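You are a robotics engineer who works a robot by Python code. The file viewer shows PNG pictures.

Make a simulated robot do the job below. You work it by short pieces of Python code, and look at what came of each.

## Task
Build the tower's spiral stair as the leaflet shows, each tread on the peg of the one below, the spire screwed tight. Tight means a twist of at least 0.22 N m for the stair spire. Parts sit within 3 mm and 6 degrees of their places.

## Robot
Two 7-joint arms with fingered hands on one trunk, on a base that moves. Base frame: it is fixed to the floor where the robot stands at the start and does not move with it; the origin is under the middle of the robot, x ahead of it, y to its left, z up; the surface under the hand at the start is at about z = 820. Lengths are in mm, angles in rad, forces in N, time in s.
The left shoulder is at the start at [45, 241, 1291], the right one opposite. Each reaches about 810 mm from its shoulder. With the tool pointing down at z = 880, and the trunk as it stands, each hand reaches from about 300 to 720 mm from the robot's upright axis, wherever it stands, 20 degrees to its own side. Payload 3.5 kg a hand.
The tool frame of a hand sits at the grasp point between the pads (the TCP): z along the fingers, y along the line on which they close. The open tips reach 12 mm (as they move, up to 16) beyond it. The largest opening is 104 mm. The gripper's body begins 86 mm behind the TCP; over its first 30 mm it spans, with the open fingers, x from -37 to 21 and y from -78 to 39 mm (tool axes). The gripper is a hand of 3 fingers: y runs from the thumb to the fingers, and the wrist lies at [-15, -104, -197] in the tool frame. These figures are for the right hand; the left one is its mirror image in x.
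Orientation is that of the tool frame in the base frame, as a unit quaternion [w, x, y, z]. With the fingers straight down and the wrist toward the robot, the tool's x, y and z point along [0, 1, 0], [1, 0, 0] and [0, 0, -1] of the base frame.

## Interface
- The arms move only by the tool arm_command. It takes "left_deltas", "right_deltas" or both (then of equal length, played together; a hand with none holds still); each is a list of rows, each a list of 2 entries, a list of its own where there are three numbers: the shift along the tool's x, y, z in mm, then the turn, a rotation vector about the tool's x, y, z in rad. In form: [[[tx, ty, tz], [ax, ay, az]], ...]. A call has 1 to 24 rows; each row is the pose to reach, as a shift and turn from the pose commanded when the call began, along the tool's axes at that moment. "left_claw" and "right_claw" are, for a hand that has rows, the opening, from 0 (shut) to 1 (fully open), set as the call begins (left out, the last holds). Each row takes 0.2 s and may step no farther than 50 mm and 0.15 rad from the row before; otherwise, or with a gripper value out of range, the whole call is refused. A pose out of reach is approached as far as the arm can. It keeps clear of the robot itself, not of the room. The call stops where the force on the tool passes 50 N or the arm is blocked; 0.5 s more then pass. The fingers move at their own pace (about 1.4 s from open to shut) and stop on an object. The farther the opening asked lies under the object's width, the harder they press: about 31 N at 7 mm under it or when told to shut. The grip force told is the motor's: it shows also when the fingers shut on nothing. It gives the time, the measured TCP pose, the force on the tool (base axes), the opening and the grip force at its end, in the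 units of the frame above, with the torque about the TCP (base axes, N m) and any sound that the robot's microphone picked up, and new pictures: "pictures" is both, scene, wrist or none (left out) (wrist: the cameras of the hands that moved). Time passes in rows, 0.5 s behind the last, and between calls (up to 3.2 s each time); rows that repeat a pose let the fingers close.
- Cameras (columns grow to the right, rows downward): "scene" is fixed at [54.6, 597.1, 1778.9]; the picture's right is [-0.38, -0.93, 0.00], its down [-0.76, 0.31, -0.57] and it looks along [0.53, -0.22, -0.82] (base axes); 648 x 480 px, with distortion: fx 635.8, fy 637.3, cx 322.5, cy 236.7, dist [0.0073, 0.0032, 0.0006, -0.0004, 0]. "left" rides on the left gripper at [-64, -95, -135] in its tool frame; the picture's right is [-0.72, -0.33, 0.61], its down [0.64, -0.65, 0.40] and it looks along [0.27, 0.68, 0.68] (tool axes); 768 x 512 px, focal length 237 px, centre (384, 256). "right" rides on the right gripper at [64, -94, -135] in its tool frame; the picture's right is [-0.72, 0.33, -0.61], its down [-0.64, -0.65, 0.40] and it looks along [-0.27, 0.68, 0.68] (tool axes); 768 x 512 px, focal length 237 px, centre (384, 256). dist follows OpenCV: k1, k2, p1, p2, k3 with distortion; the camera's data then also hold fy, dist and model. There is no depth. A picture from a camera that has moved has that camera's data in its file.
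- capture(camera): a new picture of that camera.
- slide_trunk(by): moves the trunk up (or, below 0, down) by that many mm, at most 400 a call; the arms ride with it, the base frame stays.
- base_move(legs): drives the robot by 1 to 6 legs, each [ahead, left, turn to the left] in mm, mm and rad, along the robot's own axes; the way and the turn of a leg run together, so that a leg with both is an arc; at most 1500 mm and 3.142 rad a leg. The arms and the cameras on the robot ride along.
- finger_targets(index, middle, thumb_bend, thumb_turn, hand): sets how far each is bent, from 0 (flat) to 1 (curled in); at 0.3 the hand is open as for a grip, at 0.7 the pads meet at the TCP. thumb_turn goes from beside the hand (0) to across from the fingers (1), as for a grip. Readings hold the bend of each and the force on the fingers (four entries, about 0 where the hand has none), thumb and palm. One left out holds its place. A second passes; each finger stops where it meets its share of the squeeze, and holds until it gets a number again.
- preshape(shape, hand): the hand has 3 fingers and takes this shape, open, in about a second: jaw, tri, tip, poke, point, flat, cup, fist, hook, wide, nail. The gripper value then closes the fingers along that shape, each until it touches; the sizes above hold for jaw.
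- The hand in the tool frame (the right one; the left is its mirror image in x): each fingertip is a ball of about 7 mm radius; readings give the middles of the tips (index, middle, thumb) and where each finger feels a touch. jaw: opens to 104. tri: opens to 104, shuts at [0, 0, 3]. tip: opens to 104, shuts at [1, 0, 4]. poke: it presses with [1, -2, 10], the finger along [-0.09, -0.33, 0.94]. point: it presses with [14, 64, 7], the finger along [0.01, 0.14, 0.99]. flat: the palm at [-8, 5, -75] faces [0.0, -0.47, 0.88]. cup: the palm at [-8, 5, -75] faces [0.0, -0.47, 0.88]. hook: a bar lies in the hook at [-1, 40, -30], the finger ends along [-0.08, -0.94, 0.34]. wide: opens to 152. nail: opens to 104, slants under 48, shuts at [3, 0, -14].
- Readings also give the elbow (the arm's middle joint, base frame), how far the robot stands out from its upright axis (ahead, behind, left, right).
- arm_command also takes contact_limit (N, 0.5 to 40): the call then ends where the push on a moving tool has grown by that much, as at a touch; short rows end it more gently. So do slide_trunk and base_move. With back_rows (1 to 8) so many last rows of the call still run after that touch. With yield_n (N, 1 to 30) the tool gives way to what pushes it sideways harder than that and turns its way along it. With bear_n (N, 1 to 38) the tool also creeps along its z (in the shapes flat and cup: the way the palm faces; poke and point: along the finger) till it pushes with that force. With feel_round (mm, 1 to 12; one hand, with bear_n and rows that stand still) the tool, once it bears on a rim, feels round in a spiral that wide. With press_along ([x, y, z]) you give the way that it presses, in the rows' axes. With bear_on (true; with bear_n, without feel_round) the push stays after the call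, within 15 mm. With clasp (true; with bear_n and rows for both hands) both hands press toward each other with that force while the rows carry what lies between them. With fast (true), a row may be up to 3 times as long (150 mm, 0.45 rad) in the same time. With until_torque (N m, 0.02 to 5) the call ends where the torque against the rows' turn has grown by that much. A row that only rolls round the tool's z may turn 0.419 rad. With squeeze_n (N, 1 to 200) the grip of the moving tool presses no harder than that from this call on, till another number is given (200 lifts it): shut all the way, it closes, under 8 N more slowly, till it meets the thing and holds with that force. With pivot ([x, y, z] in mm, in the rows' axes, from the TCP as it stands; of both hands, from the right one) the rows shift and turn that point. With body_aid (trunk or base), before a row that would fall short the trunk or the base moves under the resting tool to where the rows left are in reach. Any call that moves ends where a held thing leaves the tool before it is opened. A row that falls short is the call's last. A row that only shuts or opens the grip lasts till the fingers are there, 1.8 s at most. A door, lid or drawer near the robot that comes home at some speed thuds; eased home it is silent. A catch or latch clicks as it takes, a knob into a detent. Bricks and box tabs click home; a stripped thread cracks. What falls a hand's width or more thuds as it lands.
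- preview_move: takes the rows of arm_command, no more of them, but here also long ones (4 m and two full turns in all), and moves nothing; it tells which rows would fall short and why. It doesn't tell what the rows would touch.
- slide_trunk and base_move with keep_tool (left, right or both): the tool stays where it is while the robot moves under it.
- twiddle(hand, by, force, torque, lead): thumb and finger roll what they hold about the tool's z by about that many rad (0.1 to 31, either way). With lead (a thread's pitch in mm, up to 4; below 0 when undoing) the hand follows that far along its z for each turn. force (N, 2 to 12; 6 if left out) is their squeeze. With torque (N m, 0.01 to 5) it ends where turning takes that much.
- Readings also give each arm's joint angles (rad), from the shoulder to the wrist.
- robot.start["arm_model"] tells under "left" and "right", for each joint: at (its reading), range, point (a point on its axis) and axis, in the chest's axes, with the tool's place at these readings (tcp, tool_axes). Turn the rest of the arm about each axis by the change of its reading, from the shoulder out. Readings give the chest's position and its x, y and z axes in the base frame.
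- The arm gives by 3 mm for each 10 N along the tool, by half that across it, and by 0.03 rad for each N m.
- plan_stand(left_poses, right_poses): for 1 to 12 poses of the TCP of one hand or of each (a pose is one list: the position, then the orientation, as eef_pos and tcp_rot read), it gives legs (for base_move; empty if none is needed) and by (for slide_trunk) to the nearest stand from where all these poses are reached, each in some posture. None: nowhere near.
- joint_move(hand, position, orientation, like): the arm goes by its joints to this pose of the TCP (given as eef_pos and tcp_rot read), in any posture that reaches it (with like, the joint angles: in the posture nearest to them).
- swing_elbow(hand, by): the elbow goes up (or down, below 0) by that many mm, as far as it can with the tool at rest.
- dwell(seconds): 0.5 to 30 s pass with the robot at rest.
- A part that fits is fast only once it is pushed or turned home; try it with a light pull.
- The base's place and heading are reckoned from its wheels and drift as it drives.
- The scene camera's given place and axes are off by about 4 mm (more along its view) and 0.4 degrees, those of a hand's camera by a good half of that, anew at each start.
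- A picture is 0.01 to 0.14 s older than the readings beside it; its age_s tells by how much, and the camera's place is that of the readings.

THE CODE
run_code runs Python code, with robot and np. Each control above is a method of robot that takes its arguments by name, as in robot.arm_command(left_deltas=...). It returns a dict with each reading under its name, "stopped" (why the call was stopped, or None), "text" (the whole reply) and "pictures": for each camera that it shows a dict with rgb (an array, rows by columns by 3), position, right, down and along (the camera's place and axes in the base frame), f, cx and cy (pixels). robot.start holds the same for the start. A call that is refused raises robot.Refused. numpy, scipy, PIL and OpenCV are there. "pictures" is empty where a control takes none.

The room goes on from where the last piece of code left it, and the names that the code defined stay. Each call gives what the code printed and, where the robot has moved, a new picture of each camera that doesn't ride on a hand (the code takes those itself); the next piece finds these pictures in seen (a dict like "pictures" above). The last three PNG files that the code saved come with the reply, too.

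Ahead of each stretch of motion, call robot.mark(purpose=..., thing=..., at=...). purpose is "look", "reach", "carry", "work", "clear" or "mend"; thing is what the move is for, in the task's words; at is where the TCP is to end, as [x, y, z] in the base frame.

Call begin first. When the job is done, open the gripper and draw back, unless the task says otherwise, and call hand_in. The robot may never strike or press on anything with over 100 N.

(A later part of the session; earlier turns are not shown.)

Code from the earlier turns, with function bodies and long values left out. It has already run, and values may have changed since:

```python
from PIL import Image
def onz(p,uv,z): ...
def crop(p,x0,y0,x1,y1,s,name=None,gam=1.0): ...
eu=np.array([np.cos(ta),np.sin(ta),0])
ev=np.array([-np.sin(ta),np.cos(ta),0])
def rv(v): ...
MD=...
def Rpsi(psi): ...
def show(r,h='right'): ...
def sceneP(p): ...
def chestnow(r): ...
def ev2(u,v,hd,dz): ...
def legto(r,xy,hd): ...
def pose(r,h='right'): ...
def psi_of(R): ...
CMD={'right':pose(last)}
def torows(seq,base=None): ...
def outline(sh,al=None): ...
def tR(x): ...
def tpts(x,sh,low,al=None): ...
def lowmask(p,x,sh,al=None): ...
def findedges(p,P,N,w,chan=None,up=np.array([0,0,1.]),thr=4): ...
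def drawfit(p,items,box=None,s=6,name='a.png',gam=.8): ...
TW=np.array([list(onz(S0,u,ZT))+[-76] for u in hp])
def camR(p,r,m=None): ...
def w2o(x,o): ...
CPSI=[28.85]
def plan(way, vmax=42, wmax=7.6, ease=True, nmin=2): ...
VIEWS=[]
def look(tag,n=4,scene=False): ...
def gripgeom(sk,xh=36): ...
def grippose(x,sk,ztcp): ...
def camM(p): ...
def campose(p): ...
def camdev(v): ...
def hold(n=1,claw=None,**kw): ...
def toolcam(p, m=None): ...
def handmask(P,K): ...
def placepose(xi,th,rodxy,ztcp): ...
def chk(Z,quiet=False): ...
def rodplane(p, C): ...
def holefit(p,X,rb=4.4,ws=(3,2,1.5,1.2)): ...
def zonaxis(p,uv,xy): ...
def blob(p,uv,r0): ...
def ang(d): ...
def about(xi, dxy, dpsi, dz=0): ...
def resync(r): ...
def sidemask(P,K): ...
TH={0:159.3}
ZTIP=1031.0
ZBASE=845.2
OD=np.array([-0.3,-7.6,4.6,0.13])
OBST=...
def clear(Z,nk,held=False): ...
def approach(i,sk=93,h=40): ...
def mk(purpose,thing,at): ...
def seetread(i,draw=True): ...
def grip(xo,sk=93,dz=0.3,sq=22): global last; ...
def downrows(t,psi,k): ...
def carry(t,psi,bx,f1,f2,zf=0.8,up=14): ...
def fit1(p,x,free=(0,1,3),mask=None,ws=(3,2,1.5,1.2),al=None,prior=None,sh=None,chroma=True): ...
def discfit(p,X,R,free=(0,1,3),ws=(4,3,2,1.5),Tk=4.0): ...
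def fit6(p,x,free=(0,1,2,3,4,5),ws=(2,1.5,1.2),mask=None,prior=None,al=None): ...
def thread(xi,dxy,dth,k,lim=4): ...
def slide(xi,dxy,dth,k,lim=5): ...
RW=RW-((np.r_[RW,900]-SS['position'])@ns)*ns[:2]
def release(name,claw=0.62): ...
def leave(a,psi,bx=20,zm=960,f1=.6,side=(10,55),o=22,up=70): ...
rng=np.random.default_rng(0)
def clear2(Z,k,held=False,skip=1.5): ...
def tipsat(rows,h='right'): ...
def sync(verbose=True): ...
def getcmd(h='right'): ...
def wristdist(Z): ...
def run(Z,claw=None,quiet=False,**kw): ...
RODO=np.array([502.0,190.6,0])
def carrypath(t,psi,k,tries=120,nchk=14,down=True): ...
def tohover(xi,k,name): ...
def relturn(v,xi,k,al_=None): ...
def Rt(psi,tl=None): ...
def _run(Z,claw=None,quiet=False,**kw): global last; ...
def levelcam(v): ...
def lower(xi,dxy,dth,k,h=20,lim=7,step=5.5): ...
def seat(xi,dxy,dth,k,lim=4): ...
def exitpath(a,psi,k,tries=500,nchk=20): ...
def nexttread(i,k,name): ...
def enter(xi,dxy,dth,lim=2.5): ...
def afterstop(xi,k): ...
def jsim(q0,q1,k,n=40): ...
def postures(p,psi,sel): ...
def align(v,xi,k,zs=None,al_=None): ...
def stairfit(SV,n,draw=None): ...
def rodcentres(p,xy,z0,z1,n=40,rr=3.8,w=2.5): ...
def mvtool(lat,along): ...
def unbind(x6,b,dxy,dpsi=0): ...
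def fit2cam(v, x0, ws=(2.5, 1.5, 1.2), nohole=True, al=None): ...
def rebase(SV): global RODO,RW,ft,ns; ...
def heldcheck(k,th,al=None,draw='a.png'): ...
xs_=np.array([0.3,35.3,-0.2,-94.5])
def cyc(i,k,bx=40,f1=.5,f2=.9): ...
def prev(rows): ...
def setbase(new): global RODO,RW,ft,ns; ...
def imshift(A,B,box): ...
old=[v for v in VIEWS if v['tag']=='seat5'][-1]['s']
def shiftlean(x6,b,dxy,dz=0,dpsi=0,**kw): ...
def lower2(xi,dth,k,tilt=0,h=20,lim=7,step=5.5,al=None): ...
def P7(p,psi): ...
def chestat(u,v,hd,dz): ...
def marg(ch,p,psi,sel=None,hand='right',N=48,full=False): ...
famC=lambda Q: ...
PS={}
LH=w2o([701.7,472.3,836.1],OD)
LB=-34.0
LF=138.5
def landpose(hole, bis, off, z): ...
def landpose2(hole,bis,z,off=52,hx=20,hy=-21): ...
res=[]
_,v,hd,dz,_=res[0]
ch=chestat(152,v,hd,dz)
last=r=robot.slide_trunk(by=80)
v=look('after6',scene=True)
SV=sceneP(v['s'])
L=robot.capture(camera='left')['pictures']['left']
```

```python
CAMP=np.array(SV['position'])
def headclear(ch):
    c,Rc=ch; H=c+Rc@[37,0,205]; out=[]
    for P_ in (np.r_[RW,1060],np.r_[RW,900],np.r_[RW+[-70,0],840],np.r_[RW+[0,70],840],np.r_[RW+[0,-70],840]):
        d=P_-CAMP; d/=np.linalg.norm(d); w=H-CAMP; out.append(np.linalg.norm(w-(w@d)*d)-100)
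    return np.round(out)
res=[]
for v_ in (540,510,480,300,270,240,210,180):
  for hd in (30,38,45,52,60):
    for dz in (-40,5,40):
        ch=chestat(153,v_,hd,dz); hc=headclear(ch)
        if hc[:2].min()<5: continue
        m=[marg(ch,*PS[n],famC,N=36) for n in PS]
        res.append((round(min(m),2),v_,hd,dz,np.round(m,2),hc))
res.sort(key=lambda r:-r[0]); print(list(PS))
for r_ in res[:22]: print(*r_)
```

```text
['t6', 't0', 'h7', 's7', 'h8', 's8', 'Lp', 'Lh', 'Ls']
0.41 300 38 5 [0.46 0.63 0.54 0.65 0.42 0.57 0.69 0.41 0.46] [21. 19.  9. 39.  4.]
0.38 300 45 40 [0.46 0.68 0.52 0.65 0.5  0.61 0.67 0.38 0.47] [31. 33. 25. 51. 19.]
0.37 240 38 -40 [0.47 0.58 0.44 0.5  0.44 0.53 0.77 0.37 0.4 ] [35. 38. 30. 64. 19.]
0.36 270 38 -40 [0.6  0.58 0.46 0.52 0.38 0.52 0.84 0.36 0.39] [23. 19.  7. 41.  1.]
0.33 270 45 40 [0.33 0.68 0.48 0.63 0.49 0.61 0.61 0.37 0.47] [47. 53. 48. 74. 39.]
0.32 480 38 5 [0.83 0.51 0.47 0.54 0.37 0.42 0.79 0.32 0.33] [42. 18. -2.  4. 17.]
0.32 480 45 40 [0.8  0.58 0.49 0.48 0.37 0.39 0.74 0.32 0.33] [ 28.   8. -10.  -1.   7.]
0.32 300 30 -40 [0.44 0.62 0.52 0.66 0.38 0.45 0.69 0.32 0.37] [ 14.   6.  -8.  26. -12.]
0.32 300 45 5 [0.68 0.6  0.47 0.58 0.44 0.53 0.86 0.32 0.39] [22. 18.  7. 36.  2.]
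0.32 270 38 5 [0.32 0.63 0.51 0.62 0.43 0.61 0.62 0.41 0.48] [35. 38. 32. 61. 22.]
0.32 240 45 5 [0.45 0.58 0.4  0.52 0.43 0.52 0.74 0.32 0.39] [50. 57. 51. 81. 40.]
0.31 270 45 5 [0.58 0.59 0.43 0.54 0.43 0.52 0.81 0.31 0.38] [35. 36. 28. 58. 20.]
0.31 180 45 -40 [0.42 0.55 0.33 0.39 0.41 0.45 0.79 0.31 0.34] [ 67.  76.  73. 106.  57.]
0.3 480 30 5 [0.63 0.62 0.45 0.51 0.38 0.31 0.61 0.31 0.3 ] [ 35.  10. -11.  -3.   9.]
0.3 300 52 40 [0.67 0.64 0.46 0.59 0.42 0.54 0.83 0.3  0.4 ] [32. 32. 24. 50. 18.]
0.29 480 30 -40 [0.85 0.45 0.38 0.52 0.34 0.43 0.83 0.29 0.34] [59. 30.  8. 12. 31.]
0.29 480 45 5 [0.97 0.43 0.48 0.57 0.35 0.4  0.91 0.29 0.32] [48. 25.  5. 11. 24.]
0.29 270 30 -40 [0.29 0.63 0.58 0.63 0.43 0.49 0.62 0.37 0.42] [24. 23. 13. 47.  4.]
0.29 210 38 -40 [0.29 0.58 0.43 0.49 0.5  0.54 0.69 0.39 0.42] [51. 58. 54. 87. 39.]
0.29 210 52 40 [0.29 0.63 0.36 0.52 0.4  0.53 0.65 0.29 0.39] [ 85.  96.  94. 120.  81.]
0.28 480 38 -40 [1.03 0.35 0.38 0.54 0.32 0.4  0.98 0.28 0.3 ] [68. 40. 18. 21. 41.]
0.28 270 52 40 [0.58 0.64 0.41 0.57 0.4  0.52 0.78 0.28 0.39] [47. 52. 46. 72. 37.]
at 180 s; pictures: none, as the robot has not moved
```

```python
TH[6]=373.0
a,psi=approach(6); mk('reach','eighth tread',a-[0,0,40])
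Z=plan([(np.array([575,238,1035.]),100)]); chk(Z); r=run(Z)
v0=look('predrive',scene=True)
tgt=153*eu+270*ev; leg=legto(last,tgt,41); print(tgt,leg)
last=r=robot.base_move(legs=[leg],keep_tool='right'); show(r); print(r['robot x, y, heading'],r['chest position'],r['stands out']); sync()
v1=look('postdrive',scene=True)
Image.fromarray(np.vstack([crop(v0['p'],100,180,460,440,2),crop(v1['p'],100,180,460,440,2)])).save('a.png')
```

```text
3 rows: every row is in reach
stop: None | t 181.3
 pos [574.0, 237.5, 1034.9] psi 100.10 zaxis [ 0. -0. -1.] F [0.0, 0.0, 0.0] T [0.01, 0.02, 0.0] open 65.6 grip 0.0
 q [1.037, 1.426, -1.082, 0.834, 2.196, -1.635, -1.88] elbow [336.0, 195.9, 1270.5] chest [6.1, 628.0, 1298.0]
 tips [[6.8, 38.7, 3.8], [-11.1, 38.6, 4.6], [-0.1, -40.2, 2.7]] ff [0.1, 0.1, 0.0, 0.0, 0.0, 0.0]
  ["right joints allow a turn about the tool's z of: [2.094, -0.524]"]
 meas-cmd [-1.  -0.5 -0.1] [-0.11 -0.01  0.1 ]
[ 76.33 300.8    0.  ] [-107.96857676175425, -309.3920238388315, 0.2095849933176751]
stop: None | t 188.4
 pos [574.3, 237.4, 1034.7] psi 99.87 zaxis [ 0.  0. -1.] F [0.3, -0.1, -0.1] T [-0.03, 0.0, -0.02] open 65.6 grip 0.1
 q [0.843, 1.705, -1.077, 2.047, 2.056, -0.805, -0.948] elbow [457.2, -84.4, 1315.1] chest [90.7, 317.7, 1297.9]
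 tips [[6.8, 38.7, 3.8], [-11.1, 38.6, 4.6], [-0.1, -40.2, 2.7]] ff [0.0, 0.0, 0.0, 0.1, 0.1, 0.0]
[71.3, 302.8, 0.707] [90.7, 317.7, 1297.9] [393.0, 240.0, 543.0, 605.0]
 sync: moved [-1.5  -0.67  0.  ] psi 100.00 -> 99.88 tilt [-0.07 -0.13  0.  ]
at 188 s; pictures: scene, a.png
```

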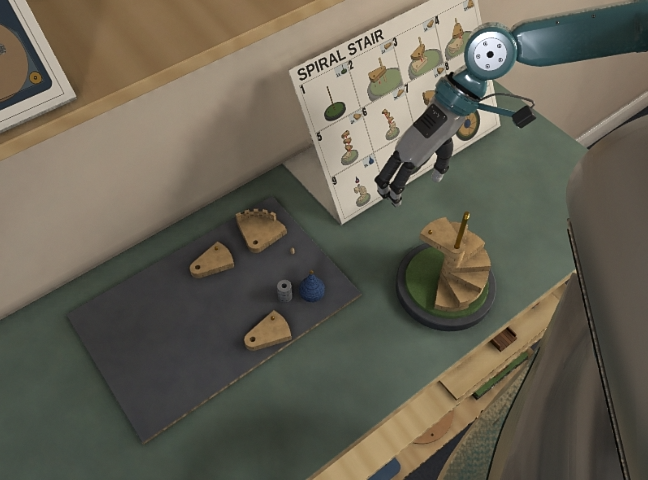

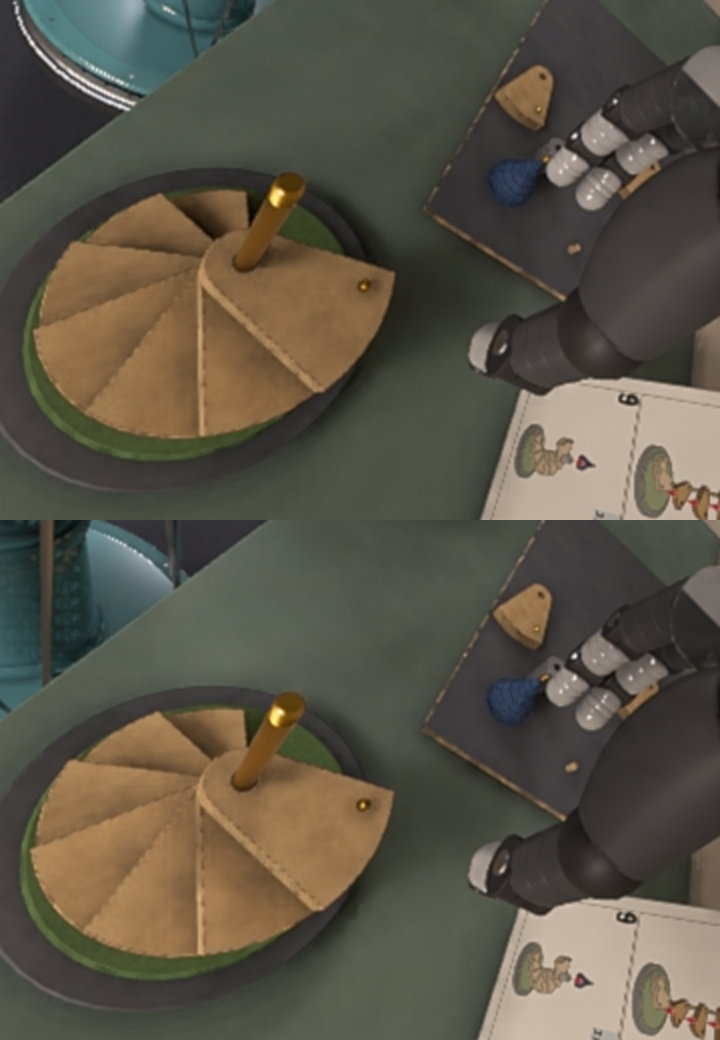

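```python
SV=sceneP(v1['s']); print('disc',imshift(old,SV,(468,295,498,330)))
out=[]
for vv in (v0,v1):
    pl,T=levelcam(vv); p0=vv['cmd'][0]; ps=psi_of(vv['cmd'][1]); Rz=rv([0,0,np.radians(ps)])
    x=np.r_[Rz.T@(np.r_[RODO[:2],ZBASE+98]-p0),TH[6]-ps]
    xt,inf=fit6(pl,x,(0,1,3),ws=(5,3,2,1.5,1.2),mask=lambda P,K:K!=4); A=p0+Rz@xt[:3]
    x=w2o(TW[0],OD); x=np.r_[Rz.T@(x[:3]-p0),x[3]-ps]
    x0_,inf0=fit1(pl,x,(0,1,3),ws=(4,3,2,1.5,1.2)); B=p0+Rz@x0_[:3]
    print(A,xt[3]+ps,inf['med'],B,x0_[3]+ps,inf0['med']); out.append((A,B))
dA=out[1][0]-out[0][0]; dB=out[1][1]-out[0][1]; print(dA,dB,'rot',ang(out[1][1]-out[1][0])-ang(out[0][1]-out[0][0]))
```

```text
disc [ 0.02  0.    1.01 -1.78]
[503.38 188.56 943.2 ] 373.57938175415154 0.15022021337461255 [522.76 531.72 840.7 ] -79.56726798289253 0.152194157978901
[501.68 187.95 943.2 ] 373.62642829873977 0.19948851996406333 [520.77 531.12 840.7 ] -79.89100918629735 0.131125792021467
[-1.7  -0.61  0.  ] [-1.99 -0.6   0.  ] rot 0.04767007875425122
at 188 s; pictures: none, as the robot has not moved
```

```python
dd=np.array([-1.8,-.6,0]); OD=OD+np.r_[dd,0]; RODO=np.array([501.0,187.6,0.])
OBST={n:(o[0]+dd,o[1],o[2]) for n,o in OBST.items()}; LH=w2o([701.7,472.3,836.1],OD)
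c,Rc=chestnow(last); SHO=c+Rc@MD['right']['pt'][1]; print(SHO)
def cyc(i,k,bx=40,f1=.5,f2=.9):
    a,ps0=approach(i); g=a-[0,0,40]; th=373+36*(k-6)-360
    t,psi=placepose(xs_,th,RODO,1053.5); d=t-g; n=np.array([-d[1],d[0],0]); n/=np.linalg.norm(n)
    P=lambda a,b,z: np.r_[(g+a*d+b*n)[:2],z]
    return [np.r_[a,ps0],np.r_[g,ps0],np.r_[P(.12,bx*.4,g[2]+95),ps0+(psi-ps0)*f1*.2],np.r_[P(.5,bx,g[2]+d[2]*.8),ps0+(psi-ps0)*f1],np.r_[P(.84,bx*.45,t[2]+20),ps0+(psi-ps0)*f2],np.r_[t,psi],np.r_[t[:2],859+14*k,psi]]
for i,k in ((6,7),(0,8),(0,7),(6,8)):
    for bx in (0,60):
        rows=cyc(i,k,bx); print(i,k,bx,wristdist(rows).round(),prev(rows)[:230].replace('\n',' | '))
```

```text
[ 261.85  147.57 1296.49]
6 7 0 [532. 549. 467. 375. 372. 356. 381.] every row is in reach | right fingertips at the last pose, as now bent (base frame): [[487.0, 233.0, 953.0], [497.0, 248.0, 953.0], [554.0, 192.0, 954.0]]
6 7 60 [532. 549. 475. 417. 394. 356. 381.] every row is in reach | right fingertips at the last pose, as now bent (base frame): [[487.0, 233.0, 953.0], [497.0, 248.0, 953.0], [554.0, 192.0, 954.0]]
0 8 0 [412. 434. 346. 312. 363. 358. 378.] every row is in reach | right fingertips at the last pose, as now bent (base frame): [[463.0, 216.0, 967.0], [463.0, 234.0, 967.0], [542.0, 222.0, 968.0]]
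0 8 60 [412. 434. 358. 364. 388. 358. 378.] every row is in reach | right fingertips at the last pose, as now bent (base frame): [[463.0, 216.0, 967.0], [463.0, 234.0, 967.0], [542.0, 222.0, 968.0]]
0 7 0 [412. 434. 349. 289. 344. 356. 381.] every row is in reach | right fingertips at the last pose, as now bent (base frame): [[487.0, 233.0, 953.0], [497.0, 248.0, 953.0], [554.0, 192.0, 954.0]]
0 7 60 [412. 434. 361. 343. 370. 356. 381.] every row is in reach | right fingertips at the last pose, as now bent (base frame): [[487.0, 233.0, 953.0], [497.0, 248.0, 953.0], [554.0, 192.0, 954.0]]
6 8 0 [532. 549. 466. 398. 391. 358. 378.] every row is in reach | right fingertips at the last pose, as now bent (base frame): [[463.0, 216.0, 967.0], [463.0, 234.0, 967.0], [542.0, 222.0, 968.0]]
6 8 60 [532. 549. 473. 437. 410. 358. 378.] every row is in reach | right fingertips at the last pose, as now bent (base frame): [[463.0, 216.0, 967.0], [463.0, 234.0, 967.0], [542.0, 222.0, 968.0]]
at 188 s; pictures: scene
```

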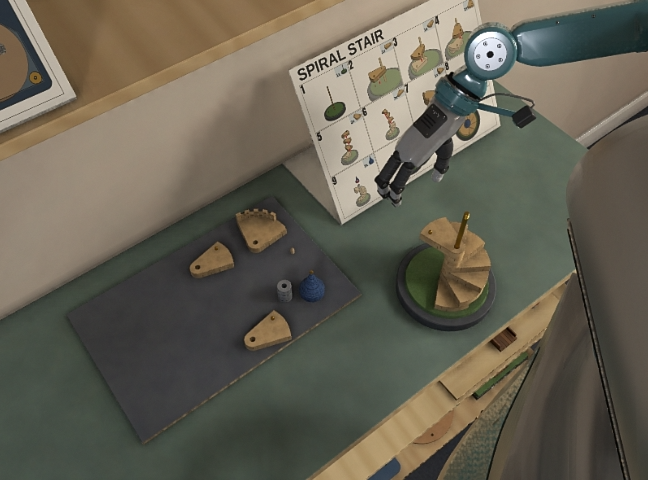

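```python
a,psi=approach(6); g=CMD['right'][0]
Z=plan([(np.array([655,385,990.]),58),(a+[-3,-12,27],psi+2),(a,psi)])
D,_=clear2(np.vstack([np.r_[g,CPSI[0]],Z]),7); print({n:int(d.min()) for n,d in D.items()},wristdist(Z).round())
if chk(Z) and min(d.min() for d in D.values())>20:
    r=run(Z,claw=0.66); xo=seetread(6)
    crop(VIEWS[-1]['p'],200,200,620,512,3,'b.png')
```

```text
{'rod': 82, 'stair': 77, 'spire': 72, 'sleeve': 79, 'landing': 42, 'shelf': 66, 'leaf': 115} [354. 360. 366. 374. 383. 394. 406. 420. 438. 462. 494. 522. 532.]
13 rows: every row is in reach
stop: None | t 191.5
 pos [693.2, 539.0, 881.4] psi 16.26 zaxis [-0. -0. -1.] F [1.1, -0.1, 0.1] T [0.01, 0.02, 0.02] open 69.9 grip 0.1
 q [0.988, 0.356, -1.086, 1.038, 0.351, -1.134, 1.166] elbow [496.1, 241.4, 1128.9] chest [89.5, 317.4, 1297.7]
 tips [[5.4, 42.4, 3.8], [-11.0, 41.2, 3.2], [0.1, -42.1, 3.3]] ff [0.0, 0.0, 0.1, 0.0, 0.1, 0.0]
  ["right joints allow a turn about the tool's z of: [0.698, -1.222]"]
 meas-cmd [-0.72 -0.72  0.4 ] [-0.25  0.05  0.26]
 cam-cmd [-0.11  0.55  0.4 ] [-0.2   0.17  0.23]
 tread [687.61 576.46 841.22 -77.04] diff [ 1.64  1.57  0.52 -0.04] med 0.10 n 100
at 192 s; pictures: scene, a.png, b.png
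```

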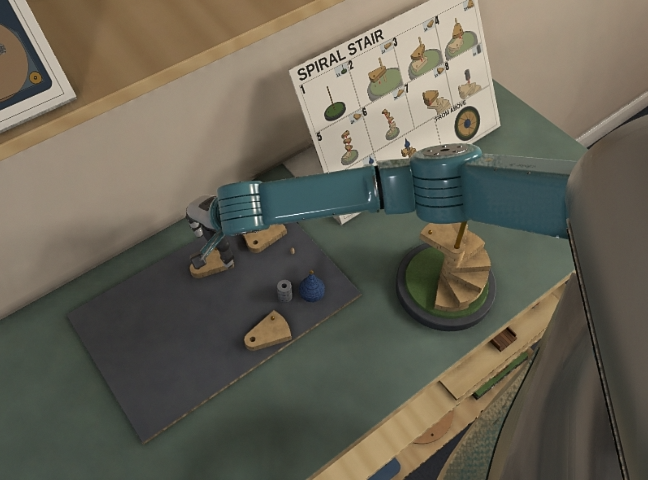

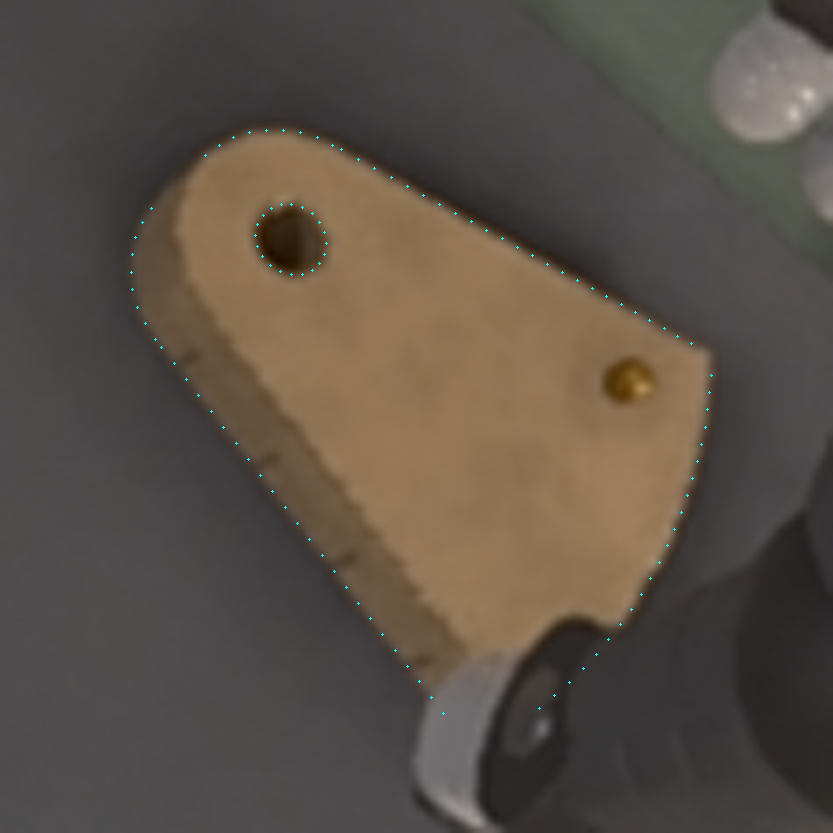

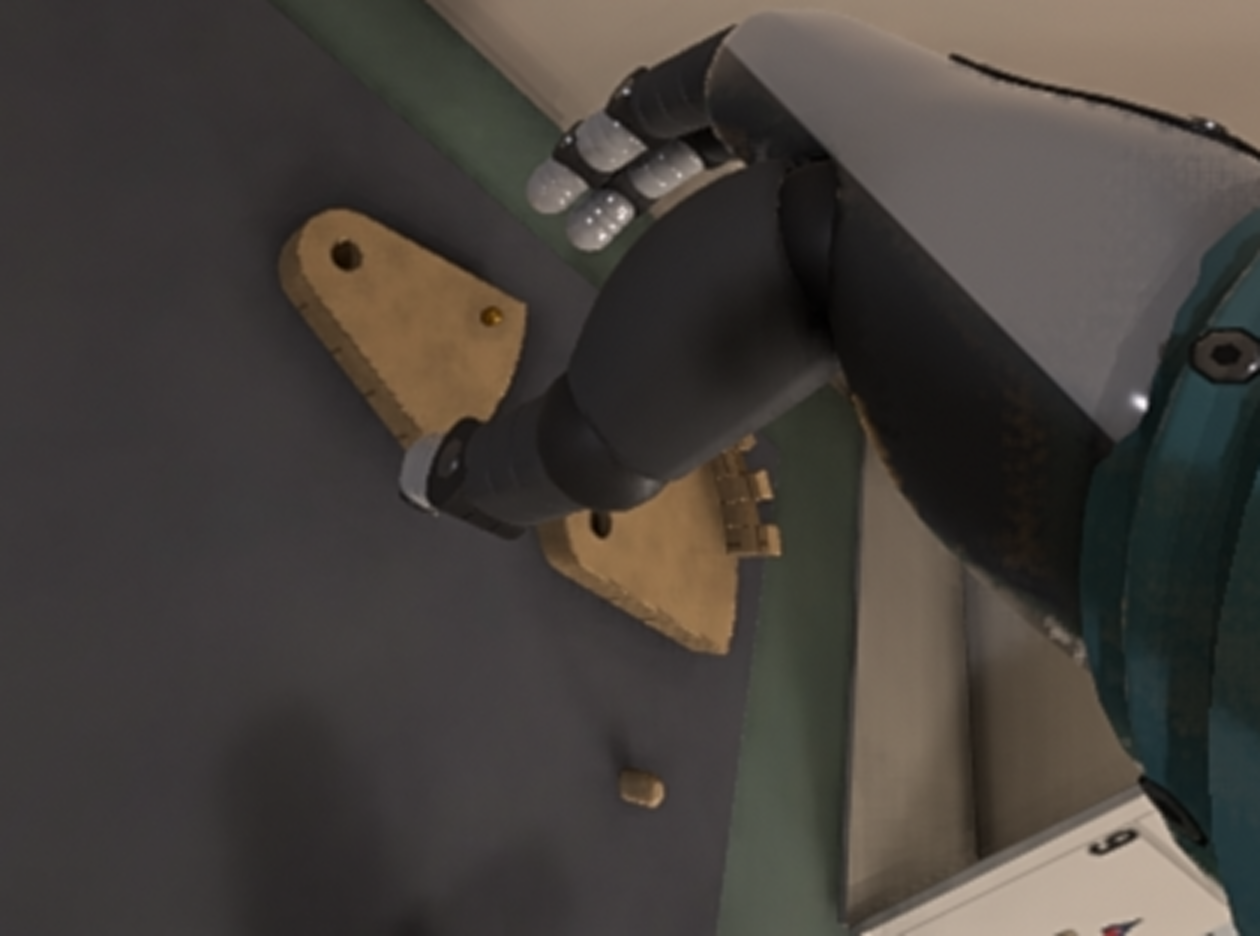

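```python
last=r=robot.swing_elbow(hand='right',by=60); show(r); sync()
xo=seetread(6)
xi=grip(xo,dz=float(np.clip(841.6-xo[2],-.8,.8)),sq=21)
th=TH[6]+36; th-=360*np.round((th-xi[3]-140)/360)
t,psi=placepose(xi,th,RODO,ZTIP+14-xi[2]+8.5); print(t,psi)
Z=carrypath(t,psi,7); print(Z)
```

```text
stop: None | t 192.8
 pos [693.4, 538.9, 881.6] psi 16.42 zaxis [ 0. -0. -1.] F [0.8, 0.0, -0.3] T [0.03, 0.0, 0.01] open 69.9 grip 0.1
 q [1.271, 0.407, -1.691, 1.04, 0.695, -0.986, 1.454] elbow [524.8, 250.4, 1187.9] chest [89.4, 317.4, 1297.9]
 tips [[5.4, 42.4, 3.8], [-11.0, 41.2, 3.2], [0.1, -42.1, 3.3]] ff [0.1, 0.0, 0.0, 0.0, 0.0, 0.1]
 sync: moved [ 0.08 -0.22  0.  ] psi 16.00 -> 16.00 tilt [ 0.  0. -0.]
 cam-cmd [-0.84  0.57  0.1 ] [-0.2   0.06  0.23]
 tread [687.02 576.05 841.27 -77.14] diff [ 1.06  1.16  0.57 -0.14] med 0.09 n 101
 meas-cmd [-1.7   0.84 -0.1 ] [-0.32 -0.04 -0.01]
 F [-0.8, 0.4, -0.9] [0.0, 0.0, 0.0, 0.0, 0.1, 0.1]
stop: None | t 196.1
 pos [693.5, 541.4, 841.9] psi 15.85 zaxis [ 0. -0. -1.] F [-0.5, -0.6, 0.1] T [-0.04, 0.0, -0.01] open 37.7 grip 20.8
 q [1.194, 0.323, -1.682, 0.866, 0.665, -0.894, 1.443] elbow [507.6, 267.0, 1165.6] chest [89.5, 317.4, 1297.9]
 tips [[7.0, 23.3, 4.0], [-11.6, 25.3, 3.2], [0.3, -31.4, 3.0]] ff [12.0, 8.4, 0.0, 0.0, 19.8, 0.0]
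  ['right_mean force: [0.09, 0.18, 0.07]', 'right_touch: [[5.7, 18.4, 4.5], [-11.1, 23.0, 3.3], [-1.4, -27.1, 2.9]]', "right joints allow a turn about the tool's z of: [0.524, -0.524]"]
 meas-cmd [-1.4   0.54  0.3 ] [-0.23 -0.11 -0.01]
 in hand [ -1.04  34.5    0.18 -95.03   0.     0.  ] med 0.14 n 77
 6dof [ -0.93  34.39  -0.03 -94.09   0.26   1.56]
[ 520.43  216.13 1053.32] 144.0312377901273
32 clear paths; taking 20 rows {'rod': 8, 'stair': 90, 'spire': 70, 'sleeve': 76, 'landing': 56, 'shelf': 30, 'leaf': 135} wrist 353
[[ 694.9   540.86  863.97   15.86]
 [ 688.57  529.07  901.65   20.25]
 [ 678.29  509.9   928.11   27.61]
 [ 668.99  492.56  945.18   34.97]
 [ 660.68  477.08  957.95   42.33]
 [ 653.    462.76  968.     49.68]
 [ 645.65  449.07  976.14   57.04]
 [ 638.33  435.44  983.2    64.4 ]
 [ 630.76  421.34  989.99   71.76]
 [ 622.64  406.23  997.33   79.12]
 [ 613.68  389.54 1006.05   86.48]
 [ 603.46  370.51 1017.3    93.83]
 [ 591.    347.33 1033.46  101.19]
 [ 577.16  321.6  1051.16  108.55]
 [ 563.18  295.61 1065.89  115.91]
 [ 550.3   271.65 1073.15  123.27]
 [ 539.2   251.02 1072.99  130.63]
 [ 528.77  231.64 1071.59  137.99]
 [ 520.64  216.53 1067.37  143.87]
 [ 520.43  216.13 1053.32  144.03]]
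at 196 s; pictures: scene, a.png
```

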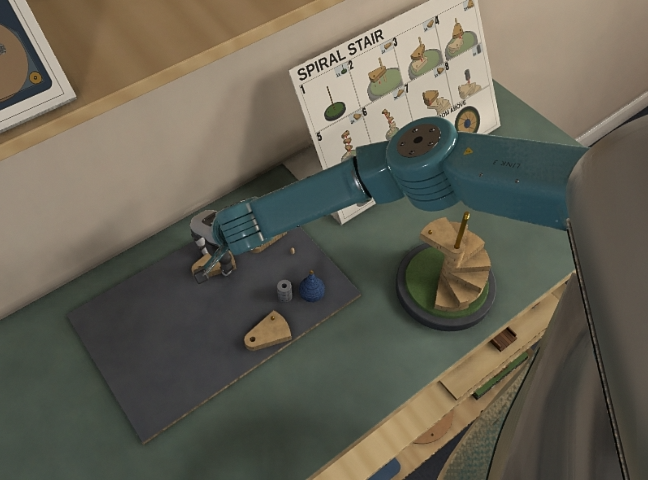

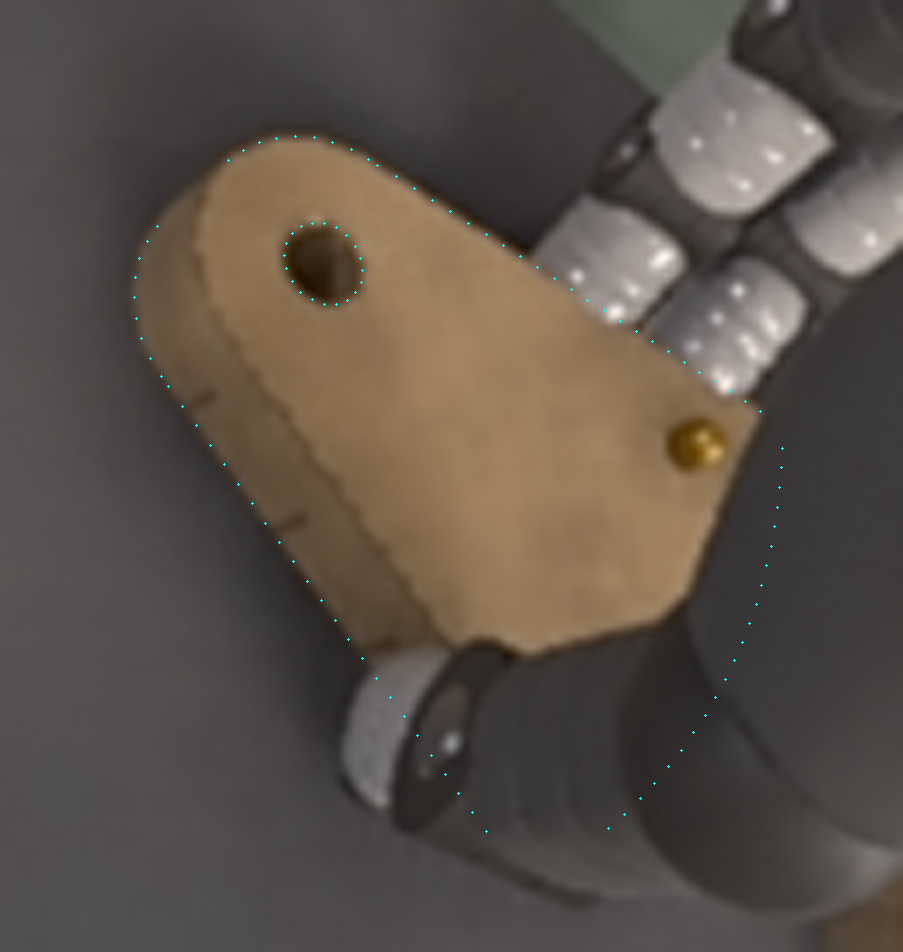

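```python
def carrypath(t,psi,k,tries=400,nchk=14,down=True):
    g=CMD['right'][0]; p0=CPSI[0]; d=t-g; n=np.array([-d[1],d[0],0]); n/=np.linalg.norm(n); cands=[]
    P=lambda a,b,z: np.r_[(g+a*d+b*n)[:2],z]
    for it in range(tries):
        bx=rng.uniform(-70,90); f1=rng.uniform(.25,.7); f2=rng.uniform(max(f1+.15,.75),.97); zf=rng.uniform(.6,.95)
        Z=plan([(g+[0,0,25],p0),(P(.12,bx*.4,g[2]+95),p0+(psi-p0)*f1*.2),(P(.5,bx,g[2]+d[2]*zf),p0+(psi-p0)*f1),(P(.84,bx*.45,t[2]+16),p0+(psi-p0)*f2),(t+[0,0,12],psi),(t,psi)])
        wd=wristdist(Z)
        if wd.min()<min(300,wristdist([np.r_[g,p0]])[0]-30) or wd.max()>578: continue
        ZZ=np.vstack([np.r_[g,p0],Z]); D,Zf=clear2(ZZ,k,True,skip=3); far=np.linalg.norm(Zf[:,:2]-t[:2],axis=1)
        if (D['rod']<np.minimum(15,far*.3)).any() or min(D[n_].min() for n_ in list(OBST)+['shelf','leaf','stair'])<22: continue
        L=np.linalg.norm(np.diff(ZZ[:,:3],axis=0),axis=1).sum()
        cands.append((L+8*len(Z)+.5*max(0,330-wd.min())+3*max(0,60-D['shelf'].min()),Z,{n_:int(q.min()) for n_,q in D.items()},int(wd.min())))
    cands.sort(key=lambda c:c[0])
    for c in cands[:nchk]:
        if chk(np.vstack([c[1],downrows(t,psi,k)]) if down else c[1],True):
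            print(len(cands),'clear paths; taking',len(c[1]),'rows',c[2],'wrist',c[3]); return c[1]
    print('no path',len(cands))
    if cands: chk(np.vstack([cands[0][1],downrows(t,psi,k)]))
def tohover(xi,k,name,near,gap=7.5):
    th=TH[k-1]+36; th-=360*np.round((th-xi[3]-near)/360)
    t,psi=placepose(xi,th,RODO,ZTIP+14-xi[2]+gap); print(t,psi)
    Z=carrypath(t,psi,k)
    if Z is None: return xi,None
    mk('carry',name,np.r_[t[:2],ZBASE+14*(k+1)]); r=run(np.vstack([Z,Z[-1]-[0,0,1,0]])); v=look(f'hov{k}',scene=True); camdev(v)
    return align(v,xi-np.r_[0,0,.7,np.zeros(len(xi)-3)],k)
xi,al=tohover(xi,7,'eighth tread',143,gap=8.5)
```

```text
[ 520.43  216.13 1053.32] 144.0312377901273
212 clear paths; taking 20 rows {'rod': 8, 'stair': 90, 'spire': 63, 'sleeve': 75, 'landing': 61, 'shelf': 47, 'leaf': 147} wrist 331
stop: None | t 200.5
 pos [520.0, 215.1, 1051.7] psi 144.00 zaxis [ 0. -0. -1.] F [-0.3, 1.2, -0.2] T [0.03, 0.0, -0.02] open 37.5 grip 21.0
 q [1.6, 1.604, -1.698, 2.025, 2.15, -1.34, -1.506] elbow [471.1, -73.1, 1291.9] chest [90.5, 317.7, 1298.1]
 tips [[6.9, 21.6, 3.6], [-10.3, 25.3, 4.1], [0.8, -32.1, 3.5]] ff [11.9, 8.6, 0.1, 0.0, 19.9, 0.0]
  ['right_touch: [[6.6, 18.0, 3.1], [-10.3, 21.4, 4.2], [0.0, -27.2, 2.2]]', "right joints allow a turn about the tool's z of: [1.396, -2.269]"]
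 meas-cmd [-0.43 -1.03 -0.62] [-0.1  -0.05 -0.03]
 cam-cmd [-0.1  -1.26  1.8 ] [-0.19 -0.02 -0.09]
 in hand [ -0.84  34.88   0.14 -95.78  -1.58   0.21] med 0.14 | rod n=40 e=0.08 nz -0.0000
 LATERAL 2.59 | along by disc -1.33, by top tread -2.16 (biases removed) | turn by hand camera 1.04
 scene: hole r 4.39 e 0.07 off -3.35 | outline off -3.30 med 0.15 n 114 | rod shift [-0.2  -0.11 -0.01]
   weights lat -0.98 along 0.21 -> ALONG -3.67 (outline) -3.91 (hole); by height: lat 3.21 along -2.39
   top tread [503.17 190.23 938.6  377.72] med 0.30 held 49.75 TURN by scene 3.97
at 201 s; pictures: scene, a.png
```

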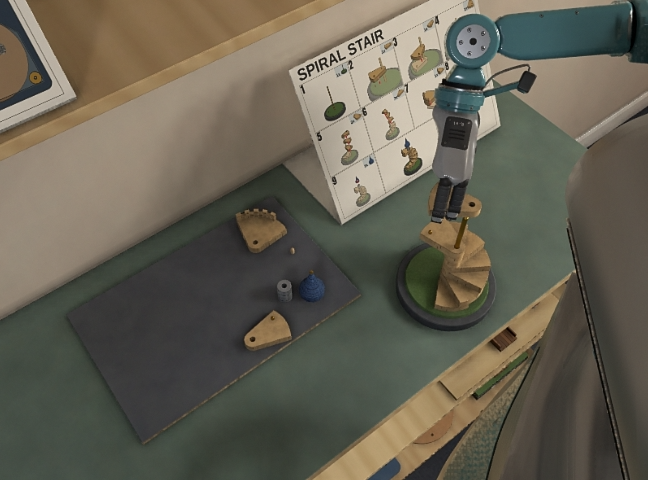

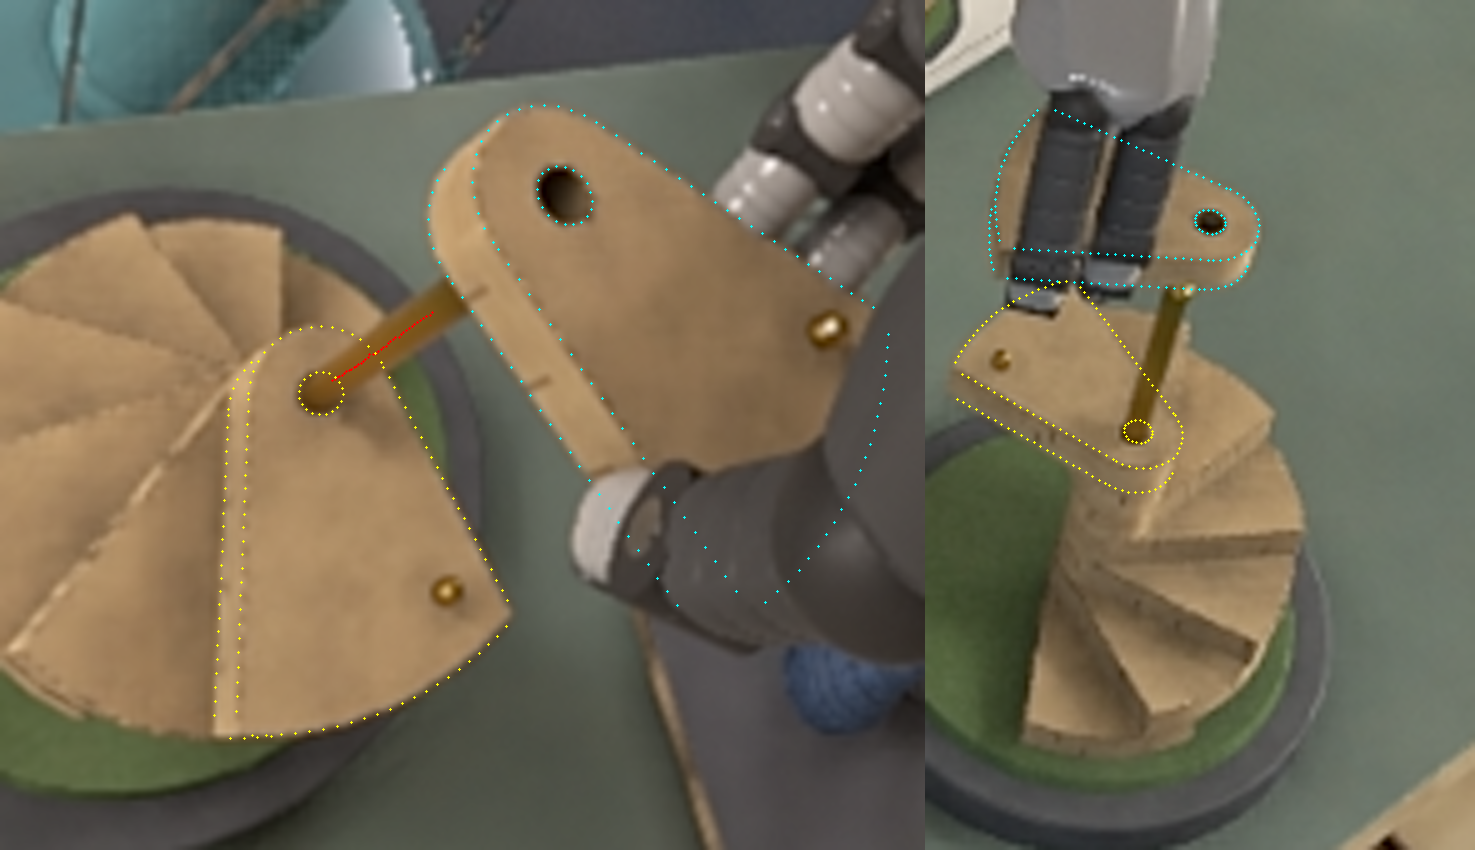

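```python
def closer(xi,dxy,dth,k,dz=3.5,al=None):
    t,psi=about(xi,dxy,dth); r=run(np.array([np.r_[t[:2],t[2]-dz*.4,psi],np.r_[t[:2],t[2]-dz,psi]]),quiet=True)
    v=look(f'near{k}',scene=True); camdev(v); return align(v,xi,k,al_=al)
xi,al=closer(xi,mvtool(2.7,-1.5),1.0,7)
```

```text
meas-cmd [-0.62 -1.47 -1.72] [-0.1  -0.05 -0.01]
 cam-cmd [ 0.83 -0.9  -0.31] [-0.26  0.   -0.02]
 in hand [ -1.02  34.94   0.38 -95.66  -1.95   0.15] med 0.12 | rod n=40 e=0.10 nz -0.0000
 LATERAL 0.12 | along by disc 0.37, by top tread -0.16 (biases removed) | turn by hand camera 0.02
 scene: hole r 4.36 e 0.03 off -0.30 | outline off -0.16 med 0.15 n 117 | rod shift [-0.19 -0.11 -0.01]
   weights lat -0.99 along 0.17 -> ALONG -0.22 (outline) -1.08 (hole); by height: lat 0.39 along -0.64
   top tread [503.18 190.27 938.6  377.63] med 0.23 held 51.40 TURN by scene 2.23
at 201 s; pictures: scene, a.png
```

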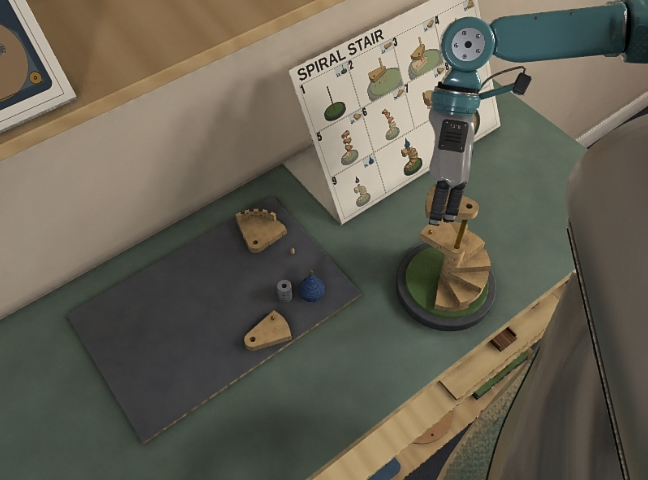

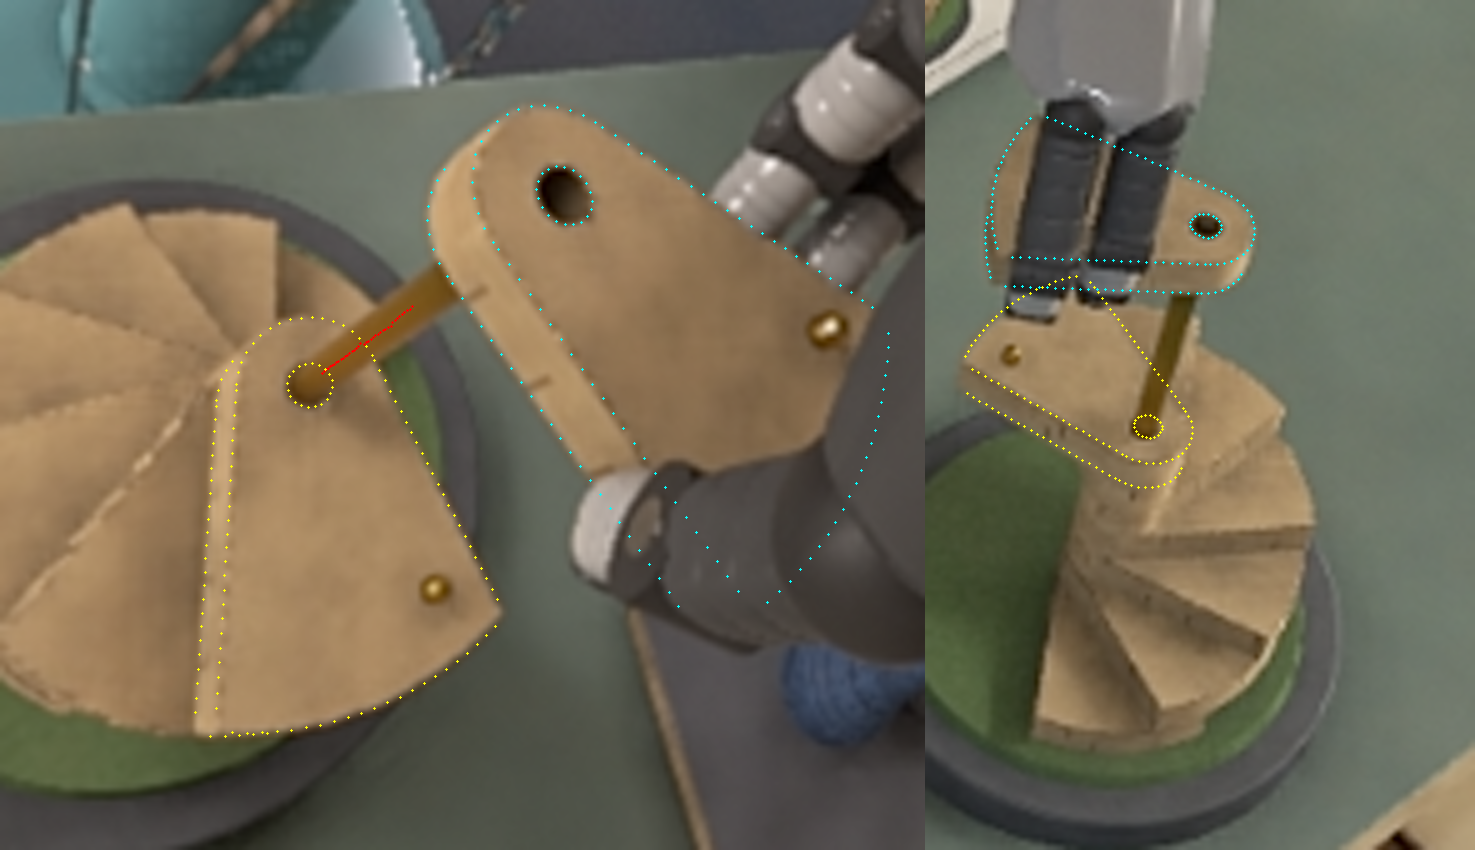

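```python
def enter2(xi,dxy,dth=0,lim=2.6):
    t,psi=about(xi,dxy,dth); z0=t[2]; ent=ZTIP+14-xi[2]-1
    zs=list(np.linspace(z0-1.2,ent-3,max(2,int(np.ceil((z0-ent+3)/1.4)))))+[ent-5.5,ent-9,ent-13]
    r=run(np.array([np.r_[t[:2],z,psi] for z in zs]),contact_limit=lim); print(' entry at %.1f'%ent)
    return not r['stopped'] and 'out of reach' not in r['text']
ok=enter2(xi,mvtool(.15,.2)); print(ok)
if ok: x4,dth=lower2(xi,0.3,7); print(x4,dth)
else: x_,al=afterstop(xi,7)
```

```text
stop: stopped in row 9 (right hand): the force on the tool changed by as much as was asked; the commanded pose now lies on the row's line, as far along as the tool got | t 203.7
 pos [521.5, 218.3, 1033.8] psi 144.92 zaxis [ 0. -0. -1.] F [-1.9, -0.1, -1.1] T [0.0, 0.02, -0.03] open 36.7 grip 21.2
 q [1.559, 1.574, -1.719, 2.002, 2.135, -1.299, -1.546] elbow [475.9, -65.3, 1289.6] chest [90.3, 317.7, 1298.1]
 tips [[6.5, 22.2, 3.6], [-11.5, 24.6, 4.9], [0.0, -31.9, 2.5]] ff [11.5, 9.3, 0.0, 0.0, 19.5, 0.1]
  ['right_touch: [[5.7, 17.8, 4.2], [-11.2, 21.3, 4.0], [-1.3, -27.5, 2.7]]', "right joints allow a turn about the tool's z of: [1.396, -2.269]", "stopped in row 9 (right hand): the force on the tool changed by as much as was asked; the commanded pose now lies on the row's line, as far along as the tool got"]
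 meas-cmd [ 0.03 -0.9   3.18] [-0.1  -0.05 -0.11]
 sync: moved [-0.05  0.3   3.38] psi 145.03 -> 145.03 tilt [0. 0. 0.]
 entry at 1043.6
False
 cam-cmd [ 0.07 -2.31  0.44] [-0.15 -0.11 -0.1 ]
 in hand [ -0.76  34.37  -1.55 -95.07  -0.03  -0.06] med 0.15 | rod n=40 e=0.09 nz -0.0000
 LATERAL -0.18 | along by disc 0.25, by top tread -0.15 (biases removed) | turn by hand camera -0.34
 scene: hole r 4.44 e 0.07 off 0.26 | outline off 0.39 med 0.12 n 103 | rod shift [-0.25 -0.15 -0.04]
   weights lat -0.99 along 0.17 -> ALONG 1.24 (outline) 0.48 (hole); by height: lat -0.29 along -1.15
   top tread [503.54 190.27 938.6  377.33] med 0.19 held 50.09 TURN by scene 3.24
6dof free [ -1.24  34.55  -0.65 -95.7   -1.4   -1.43]
at 204 s; pictures: scene, a.png
```

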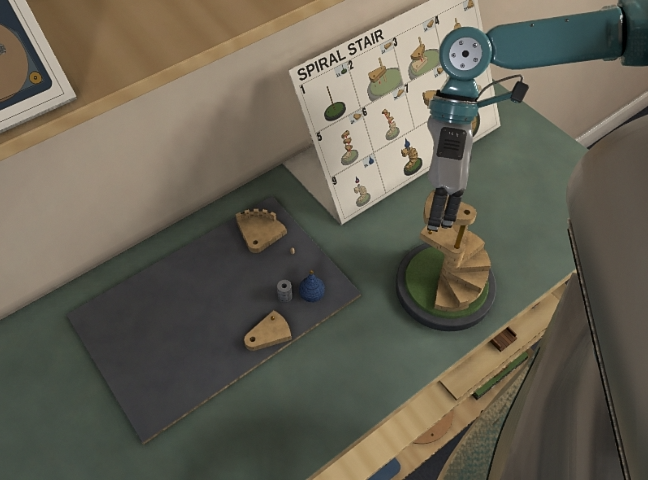

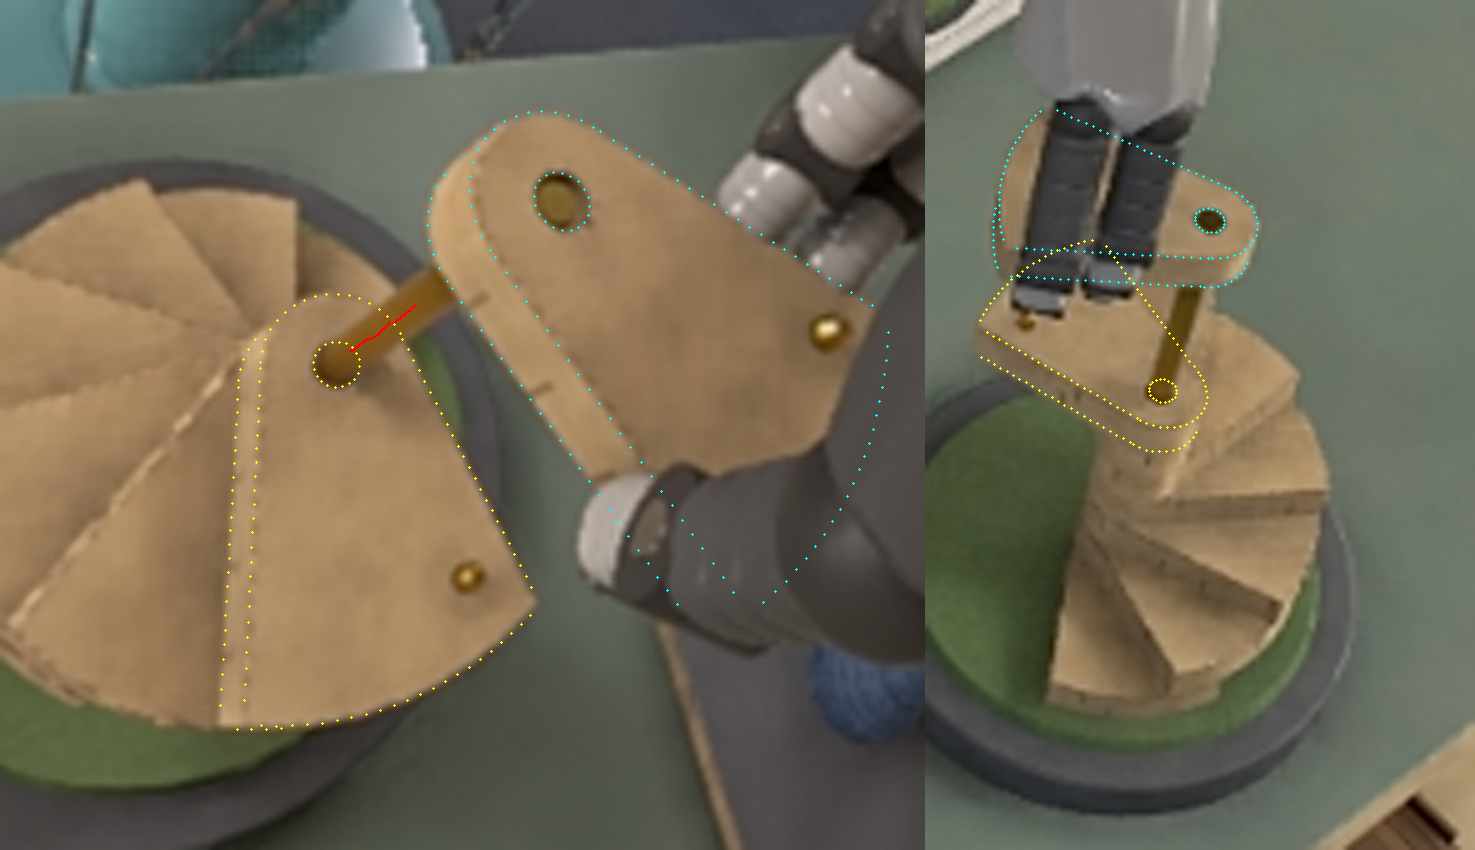

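```python
xi=x_
x4,dth=lower2(xi,0.0,7); print(x4,dth)
```

```text
stop: stopped in row 9 (right hand): the force on the tool changed by as much as was asked; the commanded pose now lies on the row's line, as far along as the tool got | t 206.1
 pos [521.2, 217.6, 999.6] psi 144.92 zaxis [ 0. -0. -1.] F [-1.3, -1.9, -0.3] T [-0.01, -0.01, 0.0] open 36.8 grip 21.4
 q [1.482, 1.543, -1.758, 1.97, 2.112, -1.208, -1.607] elbow [484.5, -58.9, 1284.5] chest [90.1, 317.6, 1298.1]
 tips [[6.5, 22.2, 3.6], [-9.8, 24.3, 3.8], [1.4, -32.4, 3.3]] ff [11.4, 8.9, 0.1, 0.0, 19.7, 0.1]
  ['right_touch: [[5.8, 18.5, 4.1], [-10.7, 21.2, 3.9], [-1.6, -27.9, 3.5]]', "right joints allow a turn about the tool's z of: [1.222, -2.443]", "stopped in row 9 (right hand): the force on the tool changed by as much as was asked; the commanded pose now lies on the row's line, as far along as the tool got"]
 meas-cmd [-0.22 -1.9  20.85] [-0.1  -0.05 -0.1 ]
 sync: moved [ 0.08 -0.17 21.25] psi 145.03 -> 145.03 tilt [ 0.01 -0.04  0.  ]
 cam-cmd [-0.05 -0.95  0.11] [-0.26  0.02 -0.13]
 6dof [ -2.89  33.88   3.39 -91.91  -4.16   6.18]
 in hand [ -0.05  34.44  -1.55 -96.46] by own peg -97.04 r 47.0 | top tread [ -2.47  35.24 -56.8  229.81] med 0.20 turn needed: outline 2.27 peg 2.85; by record 0.43
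[ -0.05  34.44  -1.55 -96.46   0.     0.  ] 2.5607642530405883
at 206 s; pictures: scene, a.png
```

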